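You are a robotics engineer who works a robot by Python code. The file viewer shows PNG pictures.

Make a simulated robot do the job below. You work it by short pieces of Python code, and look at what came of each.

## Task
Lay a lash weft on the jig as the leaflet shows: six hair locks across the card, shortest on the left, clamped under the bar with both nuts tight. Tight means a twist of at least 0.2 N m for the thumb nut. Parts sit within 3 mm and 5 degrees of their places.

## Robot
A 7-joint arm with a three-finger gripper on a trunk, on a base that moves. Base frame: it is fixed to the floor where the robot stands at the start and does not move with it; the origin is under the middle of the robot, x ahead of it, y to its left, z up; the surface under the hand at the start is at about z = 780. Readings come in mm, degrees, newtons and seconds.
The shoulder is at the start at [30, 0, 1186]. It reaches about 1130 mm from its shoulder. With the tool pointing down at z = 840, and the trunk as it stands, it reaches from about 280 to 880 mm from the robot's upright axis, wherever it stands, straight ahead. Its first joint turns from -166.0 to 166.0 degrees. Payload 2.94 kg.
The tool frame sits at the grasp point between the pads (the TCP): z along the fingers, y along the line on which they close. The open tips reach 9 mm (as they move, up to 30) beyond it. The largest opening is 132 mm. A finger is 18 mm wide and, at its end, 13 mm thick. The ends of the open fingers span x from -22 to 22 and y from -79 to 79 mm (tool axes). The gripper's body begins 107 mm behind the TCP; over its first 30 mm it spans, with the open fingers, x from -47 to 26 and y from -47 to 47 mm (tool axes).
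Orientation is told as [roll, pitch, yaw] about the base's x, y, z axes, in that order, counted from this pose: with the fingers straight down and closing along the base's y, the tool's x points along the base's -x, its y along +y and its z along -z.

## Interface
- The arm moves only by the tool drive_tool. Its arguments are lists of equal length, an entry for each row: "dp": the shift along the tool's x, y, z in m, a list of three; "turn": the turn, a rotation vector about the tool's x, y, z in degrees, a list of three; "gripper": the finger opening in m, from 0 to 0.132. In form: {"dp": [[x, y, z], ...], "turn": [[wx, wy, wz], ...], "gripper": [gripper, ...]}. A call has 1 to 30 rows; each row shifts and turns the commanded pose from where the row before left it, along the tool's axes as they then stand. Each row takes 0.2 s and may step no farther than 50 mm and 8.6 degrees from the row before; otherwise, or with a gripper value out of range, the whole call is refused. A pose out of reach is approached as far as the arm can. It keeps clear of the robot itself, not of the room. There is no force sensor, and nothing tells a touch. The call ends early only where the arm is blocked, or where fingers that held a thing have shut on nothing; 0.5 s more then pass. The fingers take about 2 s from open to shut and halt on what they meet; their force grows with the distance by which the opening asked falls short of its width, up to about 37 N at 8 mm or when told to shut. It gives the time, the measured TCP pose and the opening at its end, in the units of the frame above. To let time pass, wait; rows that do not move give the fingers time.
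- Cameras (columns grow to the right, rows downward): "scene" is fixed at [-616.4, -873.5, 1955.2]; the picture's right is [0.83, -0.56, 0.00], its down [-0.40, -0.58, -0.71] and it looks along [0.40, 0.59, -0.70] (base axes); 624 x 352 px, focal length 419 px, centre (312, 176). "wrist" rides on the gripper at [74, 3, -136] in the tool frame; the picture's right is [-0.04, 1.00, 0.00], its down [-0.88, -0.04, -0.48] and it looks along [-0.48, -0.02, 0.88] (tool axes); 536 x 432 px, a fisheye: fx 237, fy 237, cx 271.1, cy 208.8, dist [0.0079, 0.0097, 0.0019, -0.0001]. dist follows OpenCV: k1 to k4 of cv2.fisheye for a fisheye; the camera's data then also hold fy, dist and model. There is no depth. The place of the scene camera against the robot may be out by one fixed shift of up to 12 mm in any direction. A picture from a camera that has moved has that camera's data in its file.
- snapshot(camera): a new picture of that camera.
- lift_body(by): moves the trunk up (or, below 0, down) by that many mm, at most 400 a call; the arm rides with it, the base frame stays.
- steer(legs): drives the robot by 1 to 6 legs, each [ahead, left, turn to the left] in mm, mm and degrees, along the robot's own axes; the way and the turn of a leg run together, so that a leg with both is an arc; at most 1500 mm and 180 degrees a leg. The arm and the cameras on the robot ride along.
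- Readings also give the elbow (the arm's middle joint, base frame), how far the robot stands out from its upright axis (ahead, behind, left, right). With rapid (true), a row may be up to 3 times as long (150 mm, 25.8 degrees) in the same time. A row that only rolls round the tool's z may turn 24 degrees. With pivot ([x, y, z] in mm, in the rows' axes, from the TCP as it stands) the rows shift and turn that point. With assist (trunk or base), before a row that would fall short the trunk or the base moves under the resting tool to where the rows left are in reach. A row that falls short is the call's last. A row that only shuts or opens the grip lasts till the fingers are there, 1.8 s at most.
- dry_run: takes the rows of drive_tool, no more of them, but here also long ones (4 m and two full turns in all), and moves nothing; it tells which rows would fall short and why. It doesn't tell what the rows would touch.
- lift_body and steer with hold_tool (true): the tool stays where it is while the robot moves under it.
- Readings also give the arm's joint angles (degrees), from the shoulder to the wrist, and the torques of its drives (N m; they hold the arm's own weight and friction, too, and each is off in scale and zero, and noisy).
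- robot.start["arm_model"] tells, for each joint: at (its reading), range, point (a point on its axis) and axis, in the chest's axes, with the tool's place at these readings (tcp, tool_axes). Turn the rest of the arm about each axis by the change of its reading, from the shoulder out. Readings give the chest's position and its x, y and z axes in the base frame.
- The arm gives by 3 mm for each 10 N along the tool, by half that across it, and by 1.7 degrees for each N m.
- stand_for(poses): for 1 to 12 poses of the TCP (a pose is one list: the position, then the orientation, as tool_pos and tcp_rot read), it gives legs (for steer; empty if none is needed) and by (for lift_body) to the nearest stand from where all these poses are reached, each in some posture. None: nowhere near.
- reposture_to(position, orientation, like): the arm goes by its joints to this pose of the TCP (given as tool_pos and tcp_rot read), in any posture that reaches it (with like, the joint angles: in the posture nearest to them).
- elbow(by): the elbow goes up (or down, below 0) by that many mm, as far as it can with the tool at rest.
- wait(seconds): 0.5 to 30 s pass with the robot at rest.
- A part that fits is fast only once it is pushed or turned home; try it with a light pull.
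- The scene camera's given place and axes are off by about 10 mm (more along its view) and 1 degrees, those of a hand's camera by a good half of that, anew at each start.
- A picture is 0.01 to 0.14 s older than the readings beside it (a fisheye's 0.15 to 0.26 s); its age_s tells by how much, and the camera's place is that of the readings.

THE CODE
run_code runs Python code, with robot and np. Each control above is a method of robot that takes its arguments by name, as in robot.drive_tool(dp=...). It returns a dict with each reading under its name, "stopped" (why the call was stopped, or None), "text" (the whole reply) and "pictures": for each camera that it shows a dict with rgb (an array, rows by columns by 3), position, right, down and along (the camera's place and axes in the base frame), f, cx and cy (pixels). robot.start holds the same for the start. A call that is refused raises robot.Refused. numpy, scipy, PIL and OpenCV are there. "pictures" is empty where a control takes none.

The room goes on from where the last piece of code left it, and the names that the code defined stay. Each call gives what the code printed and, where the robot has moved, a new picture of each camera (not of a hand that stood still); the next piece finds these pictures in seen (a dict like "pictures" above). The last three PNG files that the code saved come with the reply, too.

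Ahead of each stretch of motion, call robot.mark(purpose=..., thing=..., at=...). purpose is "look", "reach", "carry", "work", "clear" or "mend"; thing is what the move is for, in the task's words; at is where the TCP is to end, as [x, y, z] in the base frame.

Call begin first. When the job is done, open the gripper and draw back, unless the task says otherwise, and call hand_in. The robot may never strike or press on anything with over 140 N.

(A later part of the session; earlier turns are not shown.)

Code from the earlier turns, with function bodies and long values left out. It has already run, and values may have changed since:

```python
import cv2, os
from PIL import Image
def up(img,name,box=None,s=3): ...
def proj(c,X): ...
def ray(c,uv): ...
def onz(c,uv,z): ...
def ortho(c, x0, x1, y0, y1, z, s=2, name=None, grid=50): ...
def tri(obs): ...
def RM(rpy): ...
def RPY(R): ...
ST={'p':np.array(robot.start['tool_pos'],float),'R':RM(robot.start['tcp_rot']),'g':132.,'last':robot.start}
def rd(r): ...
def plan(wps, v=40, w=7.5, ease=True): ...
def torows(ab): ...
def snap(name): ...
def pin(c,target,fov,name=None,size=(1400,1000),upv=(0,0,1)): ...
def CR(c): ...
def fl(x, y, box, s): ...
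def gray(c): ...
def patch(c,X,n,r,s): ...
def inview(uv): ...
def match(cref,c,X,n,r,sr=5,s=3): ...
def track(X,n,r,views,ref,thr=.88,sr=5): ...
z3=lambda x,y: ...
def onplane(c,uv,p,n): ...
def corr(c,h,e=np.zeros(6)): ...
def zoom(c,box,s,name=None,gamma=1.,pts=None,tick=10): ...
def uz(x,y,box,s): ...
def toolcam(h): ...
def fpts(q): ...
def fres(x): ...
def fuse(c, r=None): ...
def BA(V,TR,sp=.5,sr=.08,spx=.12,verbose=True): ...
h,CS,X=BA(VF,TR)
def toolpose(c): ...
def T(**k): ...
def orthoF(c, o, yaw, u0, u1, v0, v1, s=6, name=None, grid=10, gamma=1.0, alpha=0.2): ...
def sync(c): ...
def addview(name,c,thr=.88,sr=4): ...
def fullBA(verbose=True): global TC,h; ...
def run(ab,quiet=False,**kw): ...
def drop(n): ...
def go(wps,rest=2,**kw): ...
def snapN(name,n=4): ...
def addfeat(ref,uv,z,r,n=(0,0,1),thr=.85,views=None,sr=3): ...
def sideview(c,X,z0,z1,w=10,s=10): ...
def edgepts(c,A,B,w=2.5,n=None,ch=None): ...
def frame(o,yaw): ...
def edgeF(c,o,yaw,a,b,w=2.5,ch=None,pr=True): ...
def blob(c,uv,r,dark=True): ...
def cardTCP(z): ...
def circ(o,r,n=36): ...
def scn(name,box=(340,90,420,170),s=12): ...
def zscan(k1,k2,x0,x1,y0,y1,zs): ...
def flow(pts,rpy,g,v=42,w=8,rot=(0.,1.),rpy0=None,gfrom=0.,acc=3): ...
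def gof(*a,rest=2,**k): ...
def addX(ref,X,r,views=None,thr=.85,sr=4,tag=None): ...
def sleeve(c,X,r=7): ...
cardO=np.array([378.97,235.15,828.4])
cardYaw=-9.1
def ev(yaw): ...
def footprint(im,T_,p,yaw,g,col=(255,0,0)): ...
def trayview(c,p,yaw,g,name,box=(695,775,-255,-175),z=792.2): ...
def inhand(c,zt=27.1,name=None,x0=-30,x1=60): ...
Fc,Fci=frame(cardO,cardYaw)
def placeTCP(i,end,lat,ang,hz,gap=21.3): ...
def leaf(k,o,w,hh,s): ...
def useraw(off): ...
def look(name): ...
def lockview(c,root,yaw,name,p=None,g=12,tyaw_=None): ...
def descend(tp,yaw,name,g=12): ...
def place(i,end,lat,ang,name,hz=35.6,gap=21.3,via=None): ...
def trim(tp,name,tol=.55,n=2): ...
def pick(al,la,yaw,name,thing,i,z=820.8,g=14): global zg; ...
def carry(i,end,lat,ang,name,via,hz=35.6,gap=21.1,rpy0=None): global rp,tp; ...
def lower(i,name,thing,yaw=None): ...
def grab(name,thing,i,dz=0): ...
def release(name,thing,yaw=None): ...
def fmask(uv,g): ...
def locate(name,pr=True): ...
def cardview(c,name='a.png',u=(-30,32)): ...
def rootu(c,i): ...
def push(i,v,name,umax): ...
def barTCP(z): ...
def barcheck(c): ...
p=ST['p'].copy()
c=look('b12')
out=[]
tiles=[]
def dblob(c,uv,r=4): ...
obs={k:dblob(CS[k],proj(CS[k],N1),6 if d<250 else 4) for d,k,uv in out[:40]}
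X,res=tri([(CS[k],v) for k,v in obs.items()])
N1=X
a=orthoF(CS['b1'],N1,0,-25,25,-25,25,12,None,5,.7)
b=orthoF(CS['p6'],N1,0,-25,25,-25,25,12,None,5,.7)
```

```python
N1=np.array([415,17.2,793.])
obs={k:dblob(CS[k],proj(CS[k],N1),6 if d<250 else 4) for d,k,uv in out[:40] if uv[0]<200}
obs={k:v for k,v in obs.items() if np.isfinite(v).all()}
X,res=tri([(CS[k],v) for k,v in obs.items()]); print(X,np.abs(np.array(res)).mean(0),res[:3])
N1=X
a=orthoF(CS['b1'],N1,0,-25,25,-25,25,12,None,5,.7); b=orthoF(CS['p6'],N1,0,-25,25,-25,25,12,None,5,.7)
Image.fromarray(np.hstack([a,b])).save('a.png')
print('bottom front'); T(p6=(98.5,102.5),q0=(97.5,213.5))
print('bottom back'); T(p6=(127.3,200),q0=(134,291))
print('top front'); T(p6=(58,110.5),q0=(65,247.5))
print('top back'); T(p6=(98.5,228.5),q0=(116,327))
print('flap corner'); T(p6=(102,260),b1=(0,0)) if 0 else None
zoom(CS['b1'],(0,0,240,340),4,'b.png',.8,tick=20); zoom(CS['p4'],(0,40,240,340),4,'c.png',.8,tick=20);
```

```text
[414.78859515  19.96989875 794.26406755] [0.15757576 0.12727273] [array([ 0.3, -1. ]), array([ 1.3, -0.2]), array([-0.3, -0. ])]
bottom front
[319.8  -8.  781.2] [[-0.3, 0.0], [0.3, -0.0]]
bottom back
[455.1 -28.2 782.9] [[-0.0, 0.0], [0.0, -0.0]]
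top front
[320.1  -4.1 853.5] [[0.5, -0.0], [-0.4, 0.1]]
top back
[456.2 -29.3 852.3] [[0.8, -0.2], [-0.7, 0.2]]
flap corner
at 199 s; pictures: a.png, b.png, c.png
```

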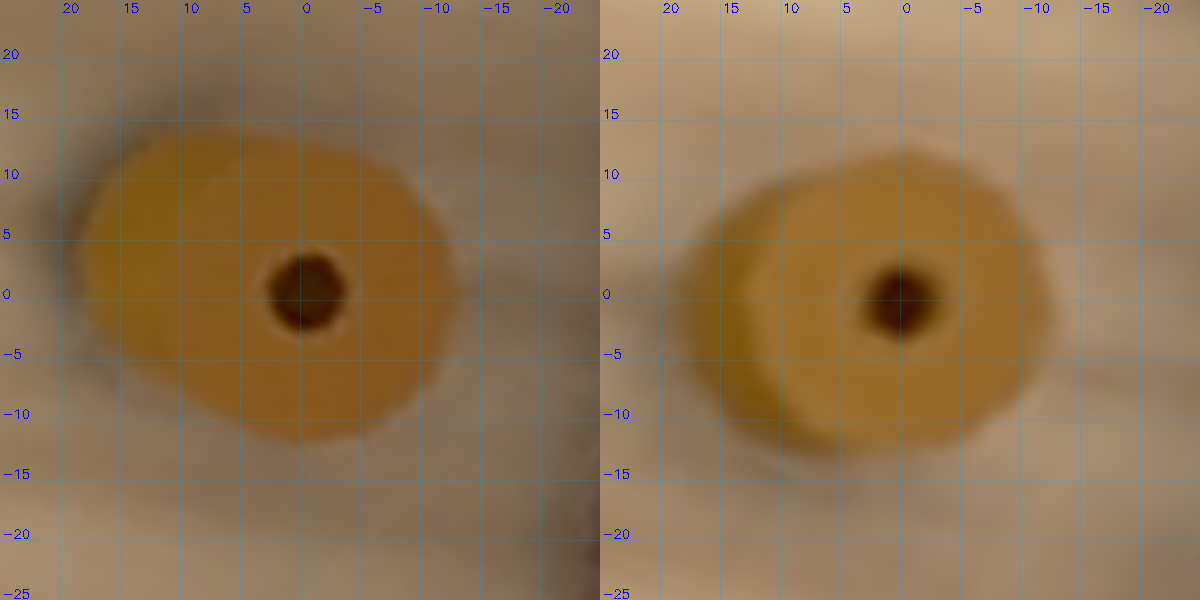

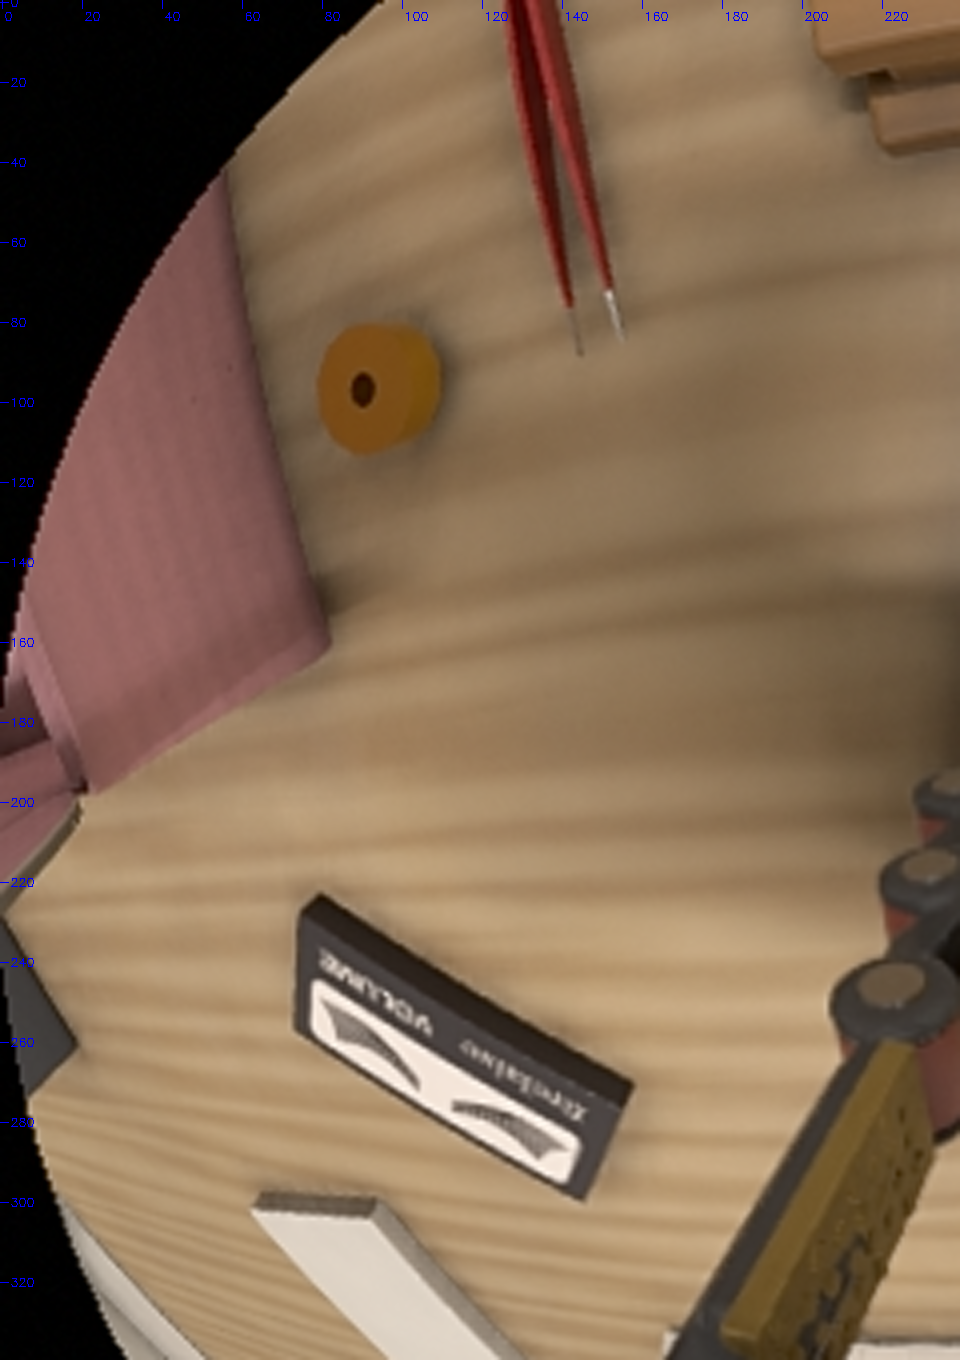

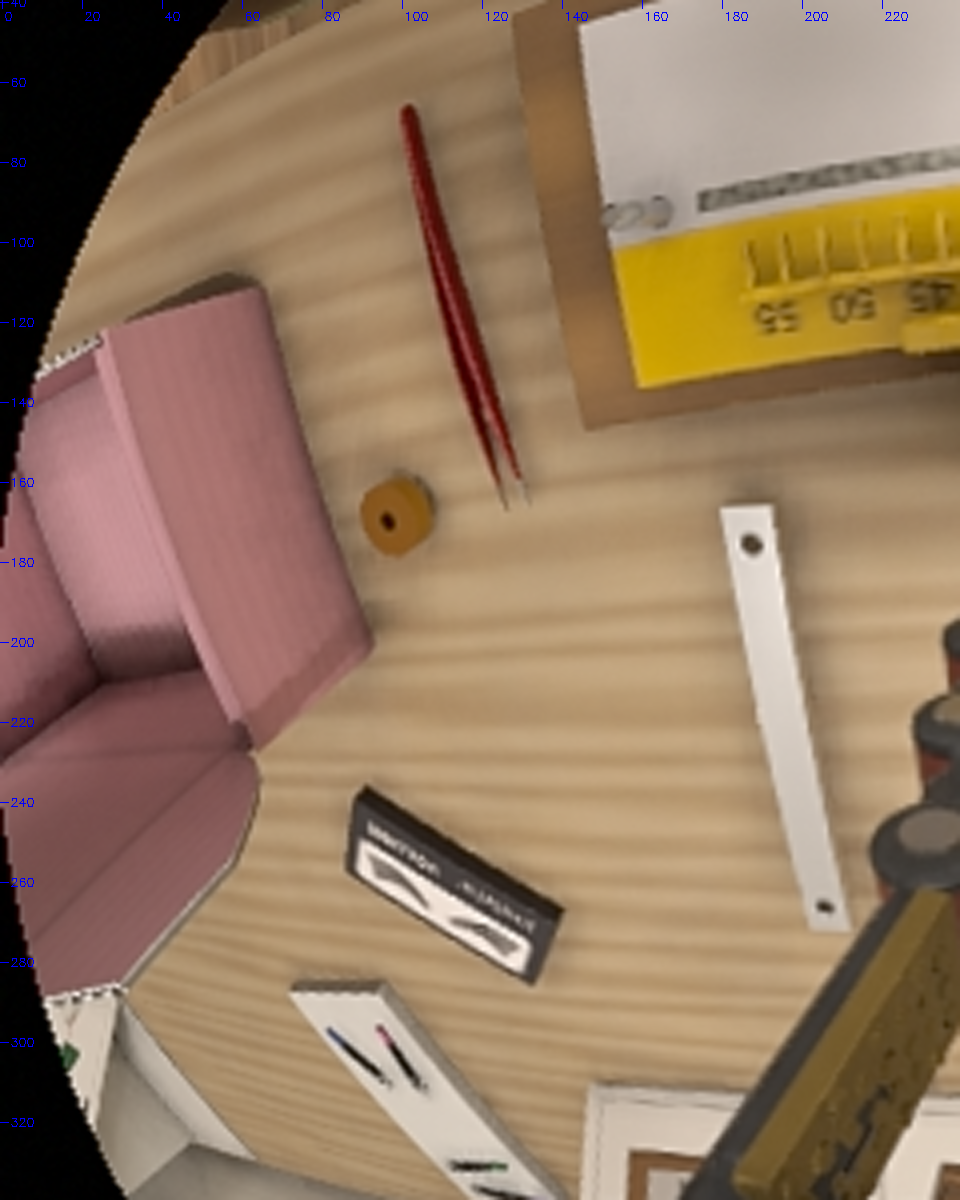

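```python
fa=T(p6=(102.3,260),p4=(58,255.5)); fb=T(p6=(75,298),p4=(29.5,287))
for X in (fa,fb):
    o=[]
    for k,cc in CS.items():
        uv=proj(cc,X)
        if 10<uv[0]<526 and 10<uv[1]<345 and np.linalg.norm(uv-[271,209])<270: o.append((k,uv.round(0).tolist(),cc['position'].round(0).tolist()))
    print(o)
print(robot.start['arm_model'])
```

```text
[464.3  18.5 909.7] [[0.0, 0.3], [0.0, -0.3]]
[462.   24.8 959.5] [[-0.0, 0.5], [0.1, -0.5]]
[('w0', [355.0, 126.0], [418.0, -92.0, 1220.0]), ('w1', [139.0, 44.0], [484.0, 155.0, 1161.0]), ('w2', [100.0, 204.0], [526.0, 266.0, 1115.0]), ('l0', [511.0, 279.0], [656.0, -261.0, 1028.0]), ('p0', [63.0, 304.0], [327.0, 292.0, 1023.0]), ('p1', [63.0, 328.0], [325.0, 293.0, 999.0]), ('p2', [61.0, 333.0], [326.0, 295.0, 994.0]), ('p3', [71.0, 292.0], [346.0, 292.0, 1038.0]), ('p4', [58.0, 255.0], [395.0, 259.0, 1040.0]), ('pwa', [73.0, 330.0], [322.0, 275.0, 999.0]), ('pwb', [71.0, 333.0], [321.0, 278.0, 996.0]), ('pwc0', [71.0, 332.0], [323.0, 277.0, 997.0]), ('pwc1', [72.0, 333.0], [322.0, 277.0, 997.0]), ('p5', [59.0, 256.0], [394.0, 261.0, 1040.0]), ('pba', [87.0, 327.0], [320.0, 261.0, 1011.0]), ('pbb', [83.0, 334.0], [320.0, 258.0, 998.0]), ('pbc0', [81.0, 336.0], [318.0, 260.0, 997.0]), ('pbr', [108.0, 303.0], [401.0, 263.0, 1038.0]), ('ppa', [96.0, 328.0], [320.0, 243.0, 1009.0]), ('ppb', [93.0, 336.0], [319.0, 242.0, 999.0]), ('ppc0', [93.0, 338.0], [317.0, 242.0, 997.0]), ('ppr', [57.0, 225.0], [387.0, 211.0, 1035.0]), ('pga', [109.0, 331.0], [314.0, 226.0, 1010.0]), ('pgb', [106.0, 341.0], [314.0, 224.0, 997.0]), ('pgc0', [105.0, 343.0], [313.0, 226.0, 996.0]), ('pgr', [71.0, 227.0], [384.0, 196.0, 1038.0]), ('pua', [120.0, 332.0], [312.0, 208.0, 1009.0]), ('pub', [118.0, 342.0], [309.0, 207.0, 998.0]), ('p6', [102.0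, 260.0], [385.0, 198.0, 1038.0]), ('b0', [21.0, 221.0], [458.0, 147.0, 970.0])]
[('w0', [374.0, 132.0], [418.0, -92.0, 1220.0]), ('w1', [118.0, 47.0], [484.0, 155.0, 1161.0]), ('w2', [78.0, 225.0], [526.0, 266.0, 1115.0]), ('p0', [42.0, 337.0], [327.0, 292.0, 1023.0]), ('p3', [49.0, 322.0], [346.0, 292.0, 1038.0]), ('p4', [30.0, 287.0], [395.0, 259.0, 1040.0]), ('p5', [30.0, 287.0], [394.0, 261.0, 1040.0]), ('pbr', [87.0, 338.0], [401.0, 263.0, 1038.0]), ('ppr', [22.0, 258.0], [387.0, 211.0, 1035.0]), ('pgr', [36.0, 261.0], [384.0, 196.0, 1038.0]), ('p6', [75.0, 299.0], [385.0, 198.0, 1038.0])]
{'at': [11.83, -0.17, 23.63, 107.74, 0.03, 48.67, -11.86], 'range': [[-164.0, 164.0], [-84.0, 118.0], [-26.0, 95.0], [2.0, 147.0], [-164.0, 164.0], [-115.0, 115.0], [-172.0, 172.0]], 'point': [[26.5, -0.3, -176.8], [25.9, -0.4, 1.2], [24.4, -0.3, 224.8], [148.2, -26.4, 413.8], [272.5, -52.4, 358.5], [479.8, -95.7, 174.3], [480.3, -95.7, 104.3]], 'axis': [[0.0035, 0.0003, -1.0], [0.205, 0.9788, 0.001], [0.205, 0.9788, 0.001], [0.205, 0.9788, 0.001], [0.7388, -0.1541, -0.6561], [0.2054, 0.9787, 0.0015], [0.0059, 0.0002, -1.0]], 'slides': [False, False, False, False, False, False, False], 'tcp': [481.4, -95.6, -93.7], 'tool_axes': [[-1.0, -0.0001, -0.0059], [-0.0001, 1.0, 0.0002], [0.0059, 0.0002, -1.0]]}
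at 199 s; pictures: none, as the robot has not moved
```

```python
pts=np.array([fa,fb,N1,[456.2,-29.3,852.3]])
zoom(CS['w0'],(200,20,460,220),5,'a.png',.8,proj(CS['w0'],pts),tick=20)
zoom(CS['w2'],(0,100,200,330),5,'b.png',.8,proj(CS['w2'],pts),tick=20)
d=scn('c.png',(330,0,490,210),6)
```

```text
at 199 s; pictures: a.png, b.png, c.png
```

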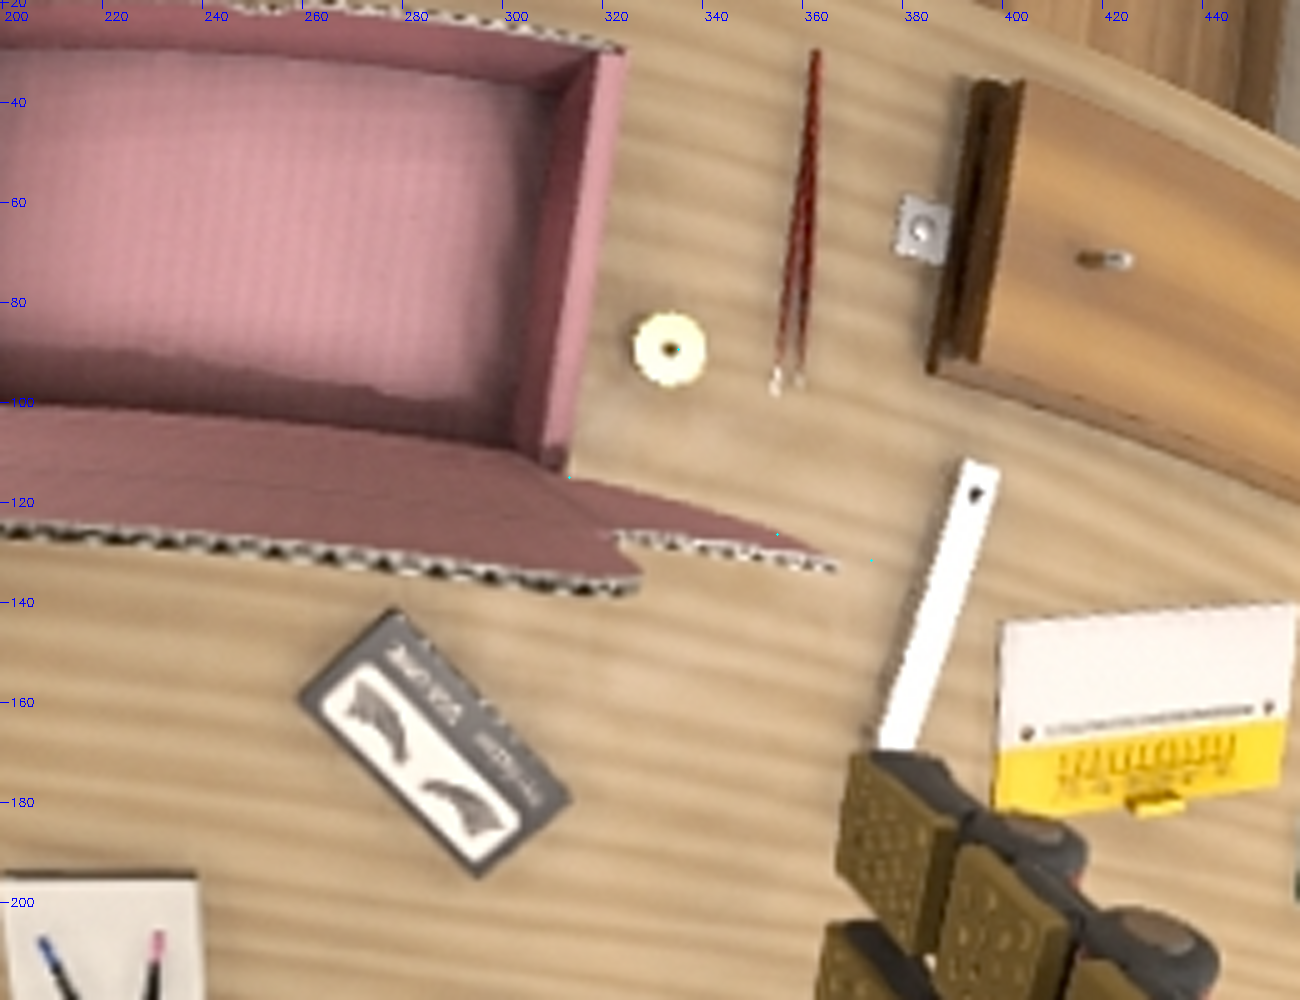

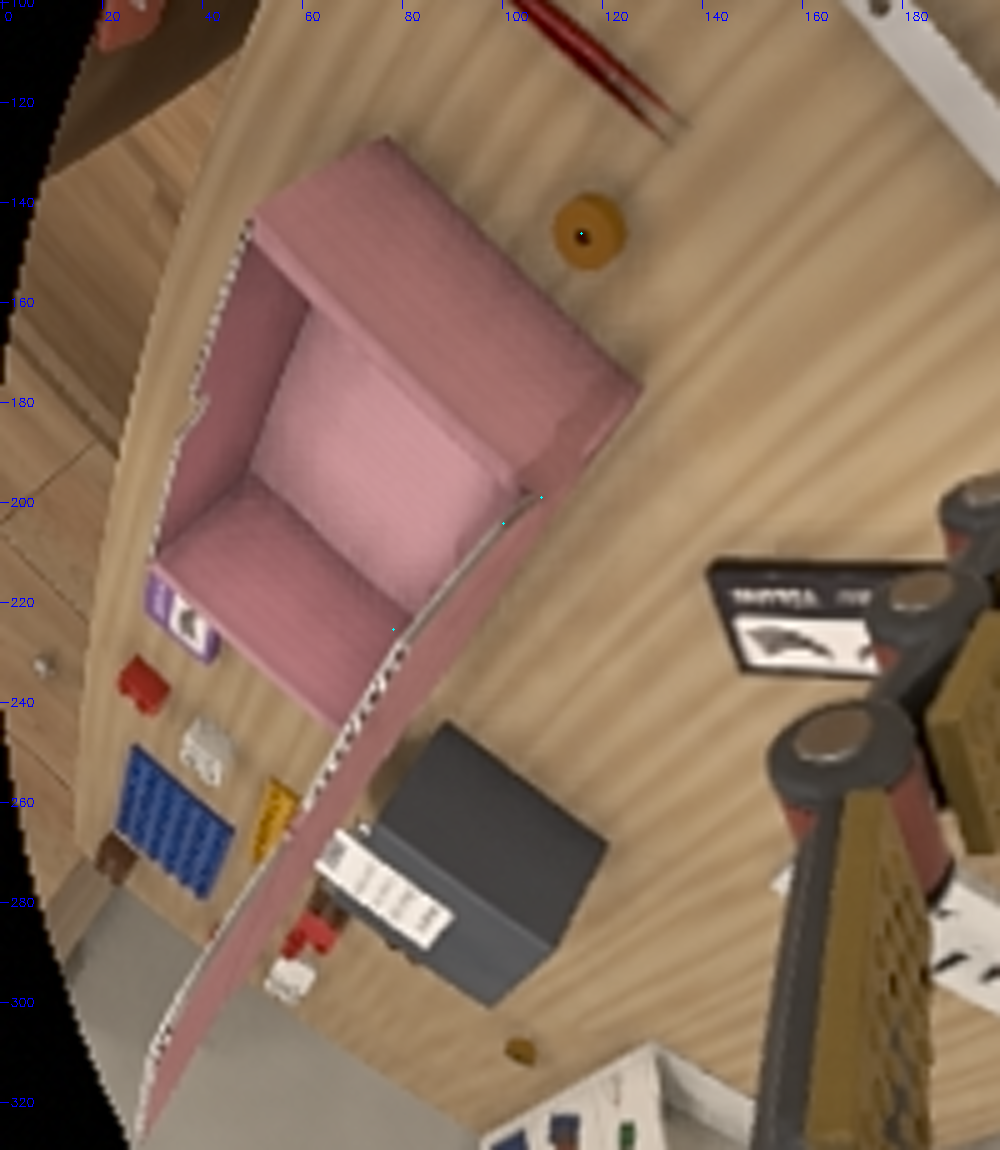

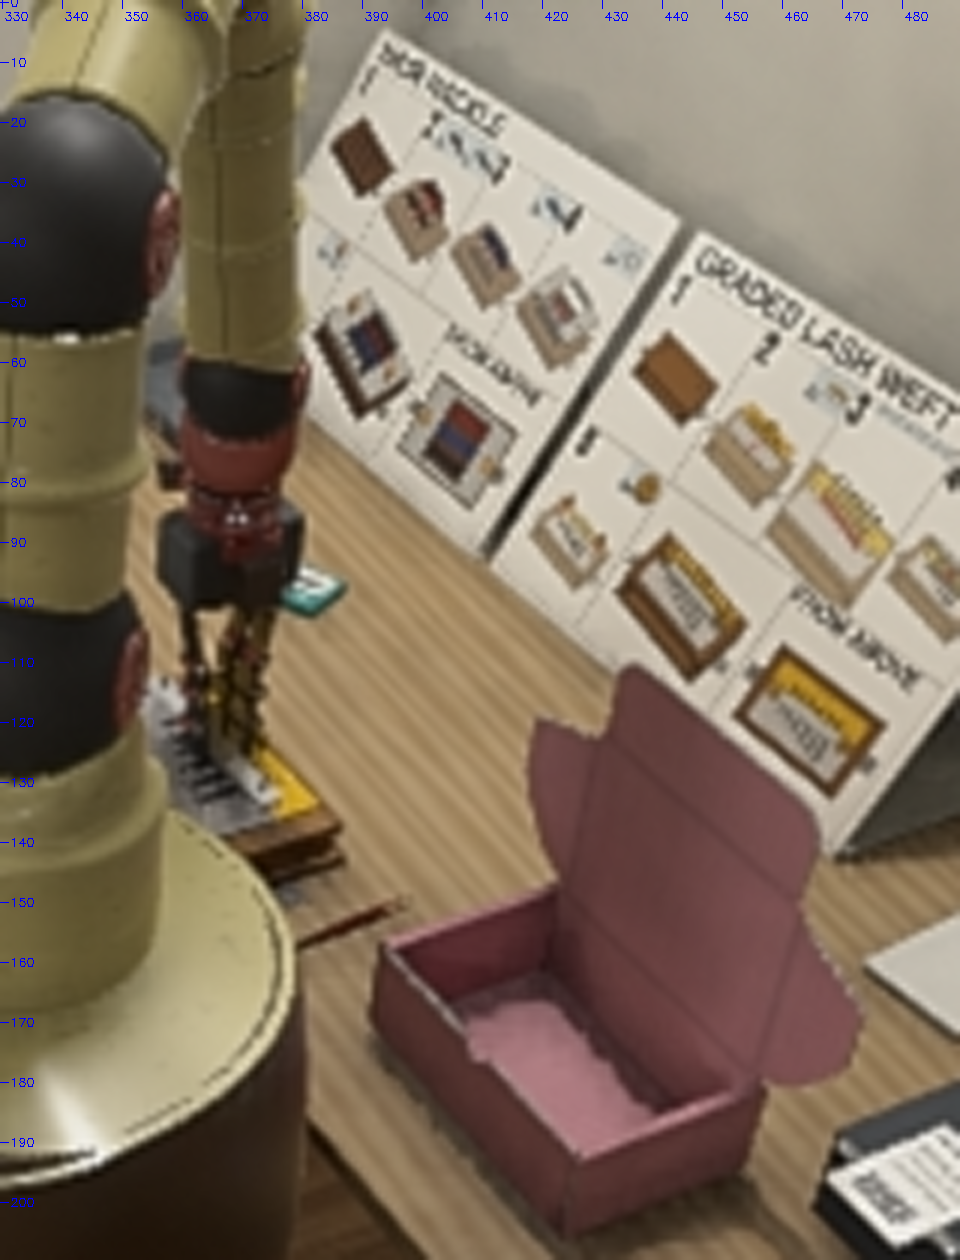

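```python
p=ST['p'].copy()
r=go([(p+[-0.6,0.2,-1.0],None,0,1.5)],rest=1,quiet=True)
robot.mark(purpose='clear',thing='bar',at=[378,215,905])
r=go([(ST['p'],None,23)],rest=1)
c=look('b13'); barcheck(c)
```

```text
t 200.6 cmd [378.7 232.7 863.3] [  0.   -0.2 -98.9] raw [377.6 235.3 859.1] [  0.   -0.2 -98.9] | meas [377.1, 234.2, 861.5] [0.3, -0.5, -99.1] open 23.5 
  q [-34.3, 7.7, 46.7, 105.8, -1.6, 19.7, 134.9] tau [-0.57, -19.84, -20.46, -6.58, -0.13, 0.17, 0.02] chest [3.7, 3.7, 1188.5]
b13 21 pts 162 edge; e [ 1.73 -1.38  0.89  0.03  0.03 -0.01] med 0.11 0.11
  est [377.8  233.32 863.18] [  0.22  -0.44 -99.13] est-cmd [-0.86  0.66 -0.07] est-raw [ 0.15 -1.97  4.12]
holes-studs (card axes) [array([ -0.56,   0.28, -10.36]), array([ -0.97,  -1.1 , -10.  ])]
at 201 s; pictures: scene, wrist, a.png
```

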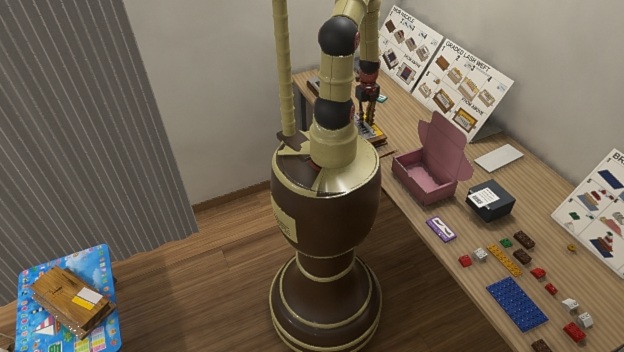

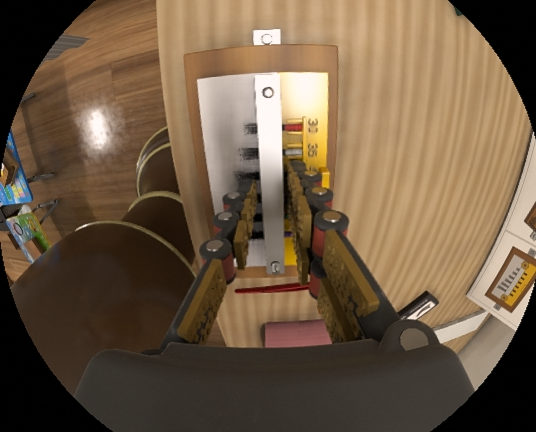

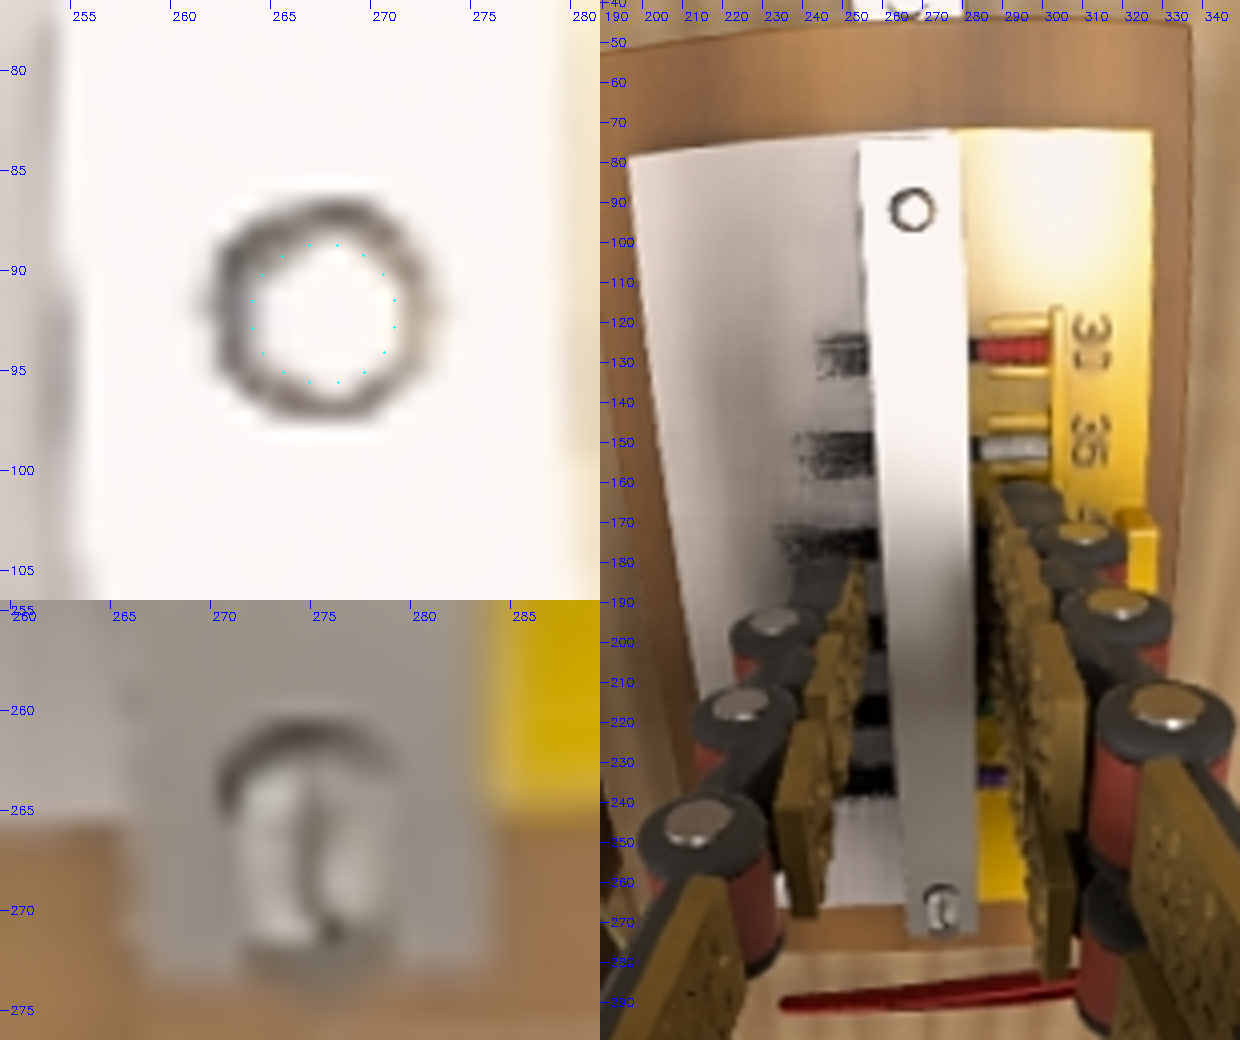

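```python
eu=np.array([np.cos(np.radians(-9.1)),np.sin(np.radians(-9.1)),0]); evv=np.array([-eu[1],eu[0],0])
print(Fci(N1),Fci(ST['p']))
p=ST['p'].copy()
go([(p+[0,0,6],None,23,6),(p+[0,0,18],None,23,12)],rest=0,quiet=True)
robot.mark(purpose='reach',thing='thumb nut',at=[405,20,810])
gof([p+[0,0,42],Fc(12,-70,76),Fc(36,-150,68)],[0,0,-99],54,v=36,rest=3,gfrom=.1)
c=look('n0')
orthoF(c,cardO+[0,0,3],cardYaw,-52,45,-90,90,8,'a.png',gamma=1,grid=5)
zoom(c,(170,100,400,330),4,'b.png',1,proj(c,circ(N1,12.5,24)),tick=20);
```

```text
[  69.40024431 -206.80680314  -34.13593245] [-0.86993934 -1.9929318  34.78183946]
t 203.7 cmd [390.8  81.3 896.4] [  0.   0. -99.] raw [390.6  83.3 892.3] [  0.   0. -99.] | meas [390.7, 82.1, 895.3] [0.2, -0.2, -99.1] open 53.8 
  q [-12.8, -0.6, 46.5, 114.5, -0.5, 19.3, 112.3] tau [-1.02, -16.29, -19.51, -6.82, -0.15, 0.16, 0.06] chest [4.1, 2.3, 1189.1]
n0 16 pts 133 edge; e [ 0.55  0.86  0.    0.03  0.03 -0.14] med 0.36 0.11
  est [390.63  82.87 894.93] [  0.12  -0.16 -99.27] est-cmd [-0.16  1.53 -1.47] est-raw [-0.01 -0.44  2.65]
at 204 s; pictures: scene, wrist, a.png, b.png
```

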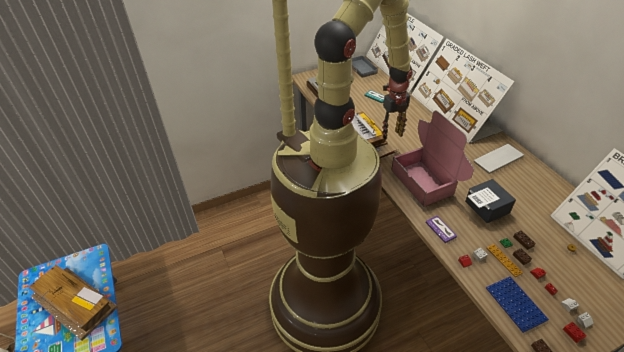

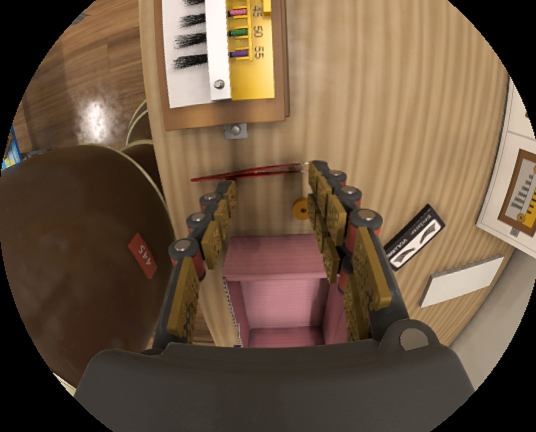

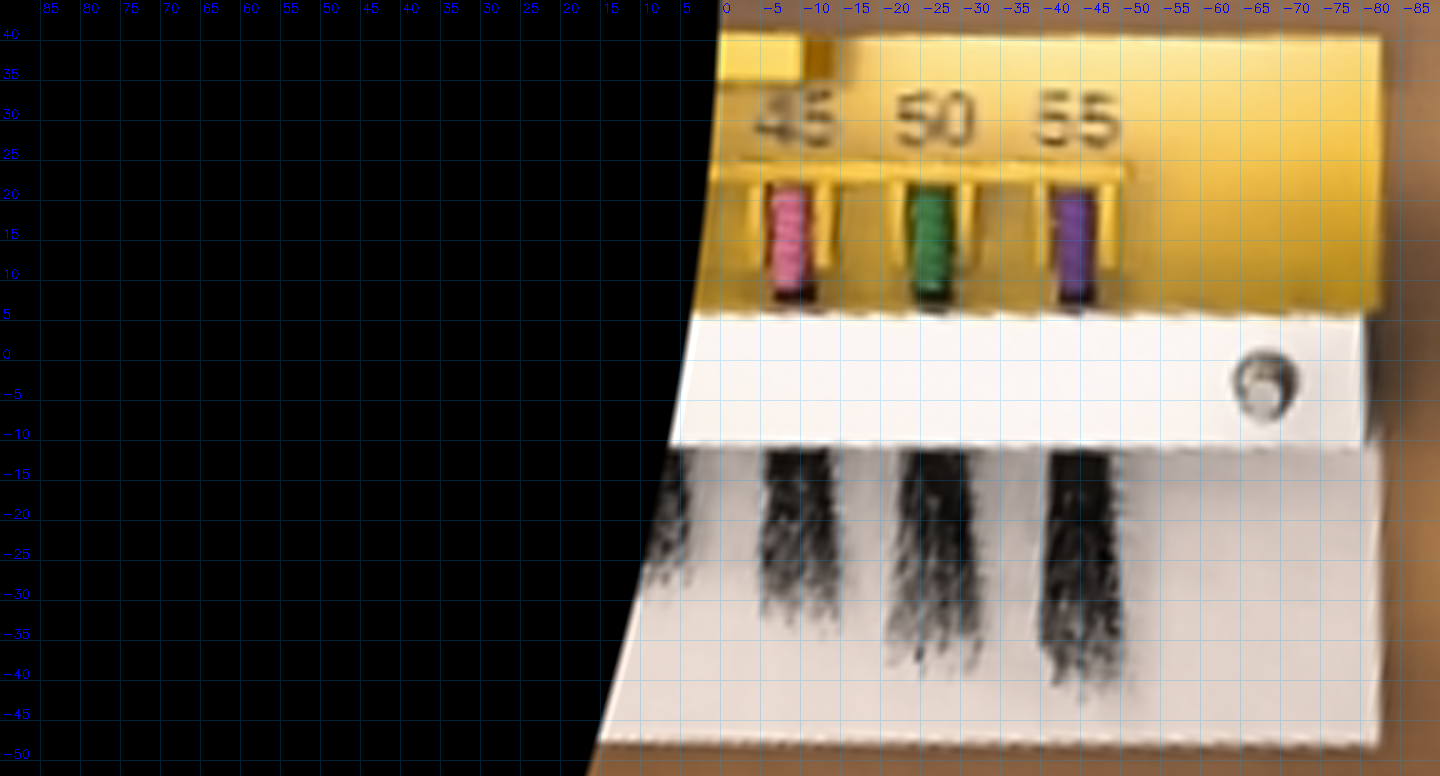

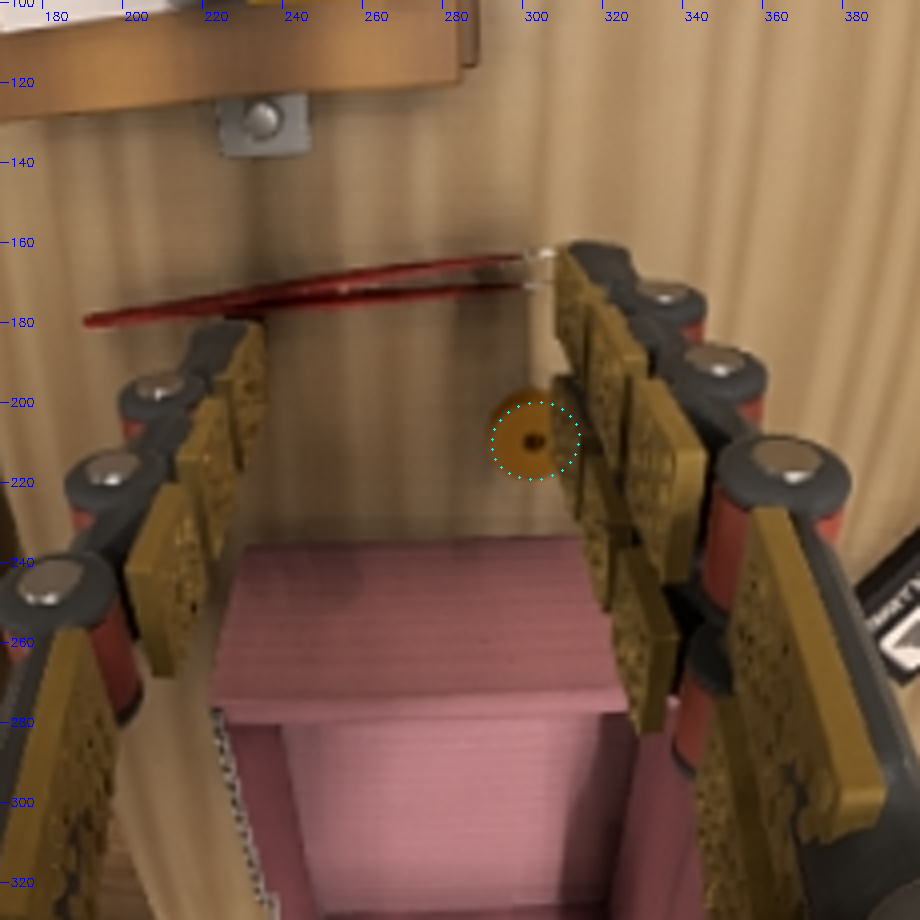

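```python
G1=N1-11*eu
gof([np.r_[(G1-6*eu+12*evv)[:2],885],np.r_[G1[:2],836]],[0,0,-99],54,v=24,rest=3)
c=look('n1')
zoom(c,(200,120,360,280),6,'b.png',.8,proj(c,circ(N1,12.5,24)),tick=20);
d=scn('c.png',(370,70,490,190),8)
```

```text
t 205.8 cmd [403.9  21.7 836. ] [  0.   0. -99.] raw [403.9  22.2 833.3] [  0.   0. -99.] | meas [404.7, 20.5, 837.6] [0.2, -0.2, -99.1] open 53.8 
  q [-3.1, 6.4, 50.4, 109.9, -0.6, 13.0, 102.8] tau [-0.53, -18.16, -19.39, -4.92, -0.1, 0.12, 0.04] chest [4.6, 1.8, 1189.1]
n1 7 pts 65 edge; e [-1.1   2.44  1.79 -0.    0.01 -0.12] med 0.12 0.11
  est [402.83  22.43 839.52] [  0.14  -0.16 -99.22] est-cmd [-1.1   0.72  3.52] est-raw [-1.11  0.28  6.17]
at 206 s; pictures: scene, wrist, b.png, c.png
```

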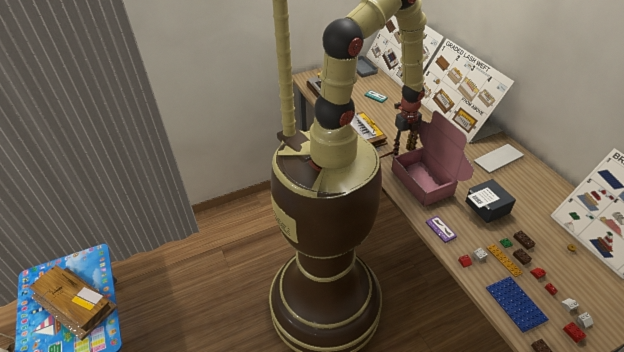

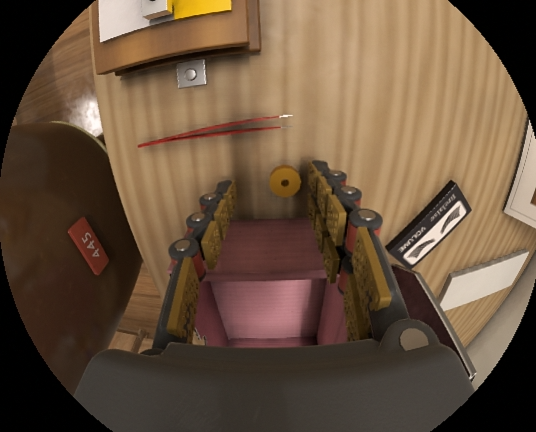

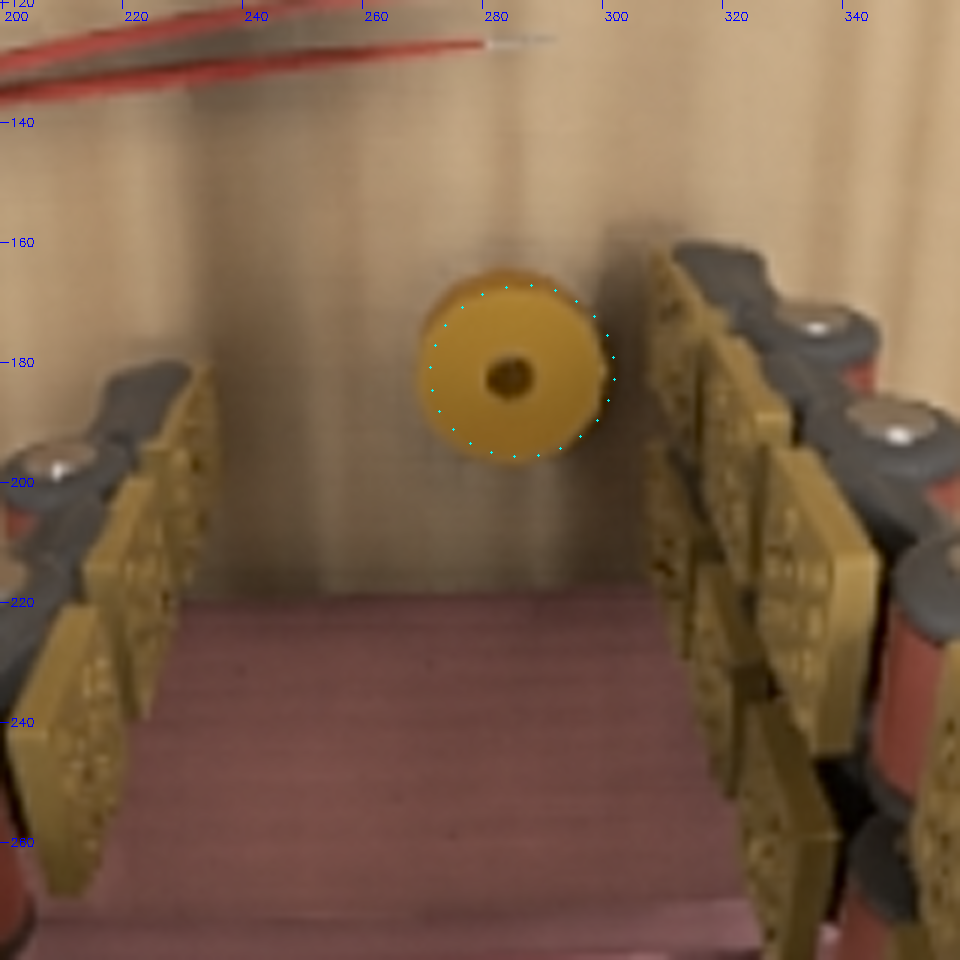

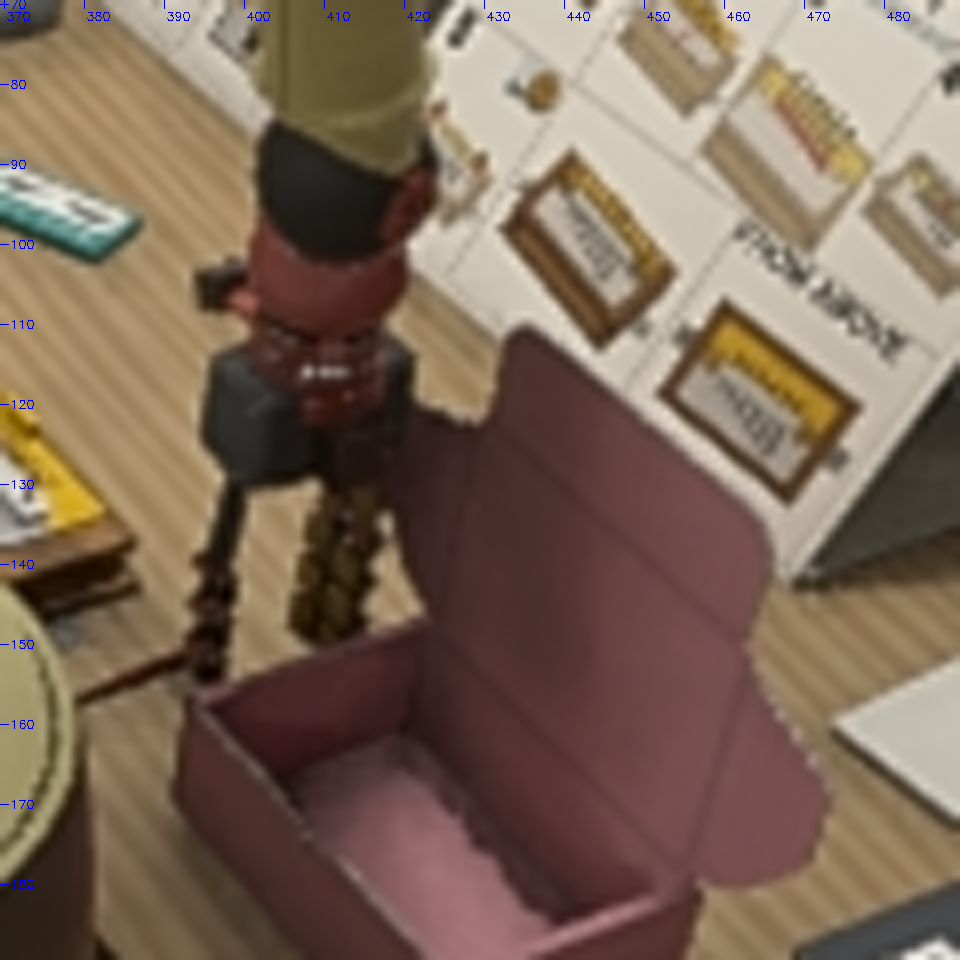

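```python
o2={}
for k in ('w0','w1','w2','n0','n1','b0','b1','p6','q0','pgr'):
    cc=CS[k]; uv=proj(cc,N1); d=np.linalg.norm(cc['position']-N1)
    if k=='w0': uv=np.array([333.5,89.3])
    o2[k]=dblob(cc,uv,6 if d<250 else 4 if d<400 else 3)
X,res=tri([(CS[k],v) for k,v in o2.items()]); print(X,dict(zip(o2,np.array(res).tolist())))
for ks in (('w0','n1'),('w0','n0'),('w0','w1','w2'),('n0','n1'),('n1','b1')):
    print(ks); T(**{k:o2[k] for k in ks})
for z in (788,790,792,794):
    print(z,onz(c,o2['n1'],z))
Xn=onz(c,o2['n1'],790)
a=orthoF(c,Xn,-9.1,-20,20,-20,20,20,'a.png',2,.7)
zoom(c,(380,250,500,400),6,'b.png',.7,proj(c,np.array([[465,21,947],fa])),tick=10);
zoom(CS['w2'],(90,120,150,170),16,'c.png',.7,tick=10);
```

```text
[414.61529184  18.27448903 792.73801254] {'w0': [0.4, -0.1], 'w1': [0.4, -0.3], 'w2': [-0.1, -0.5], 'n0': [0.4, 0.5], 'n1': [2.2, 0.3], 'b0': [0.9, 0.4], 'b1': [0.0, -0.4], 'p6': [-0.3, 0.0], 'q0': [-0.6, -0.7], 'pgr': [-0.4, 0.0]}
('w0', 'n1')
[413.9  18.  790.8] [[0.0, -0.5], [1.2, -0.2]]
('w0', 'n0')
[414.6  18.  790.8] [[-0.0, -0.2], [0.2, -0.1]]
('w0', 'w1', 'w2')
[414.9  17.5 792.6] [[-0.0, 0.0], [0.0, 0.1], [-0.1, -0.1]]
('n0', 'n1')
[413.5  20.  794.9] [[-0.5, 0.3], [0.7, -0.4]]
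('n1', 'b1')
[413.7  17.6 791.3] [[1.1, 0.5], [0.3, -1.3]]
788 [412.80641011  16.87758954 788.        ]
790 [412.84926347  17.70703589 790.        ]
792 [412.89211684  18.53648225 792.        ]
794 [412.93497021  19.3659286  794.        ]
at 206 s; pictures: a.png, b.png, c.png
```

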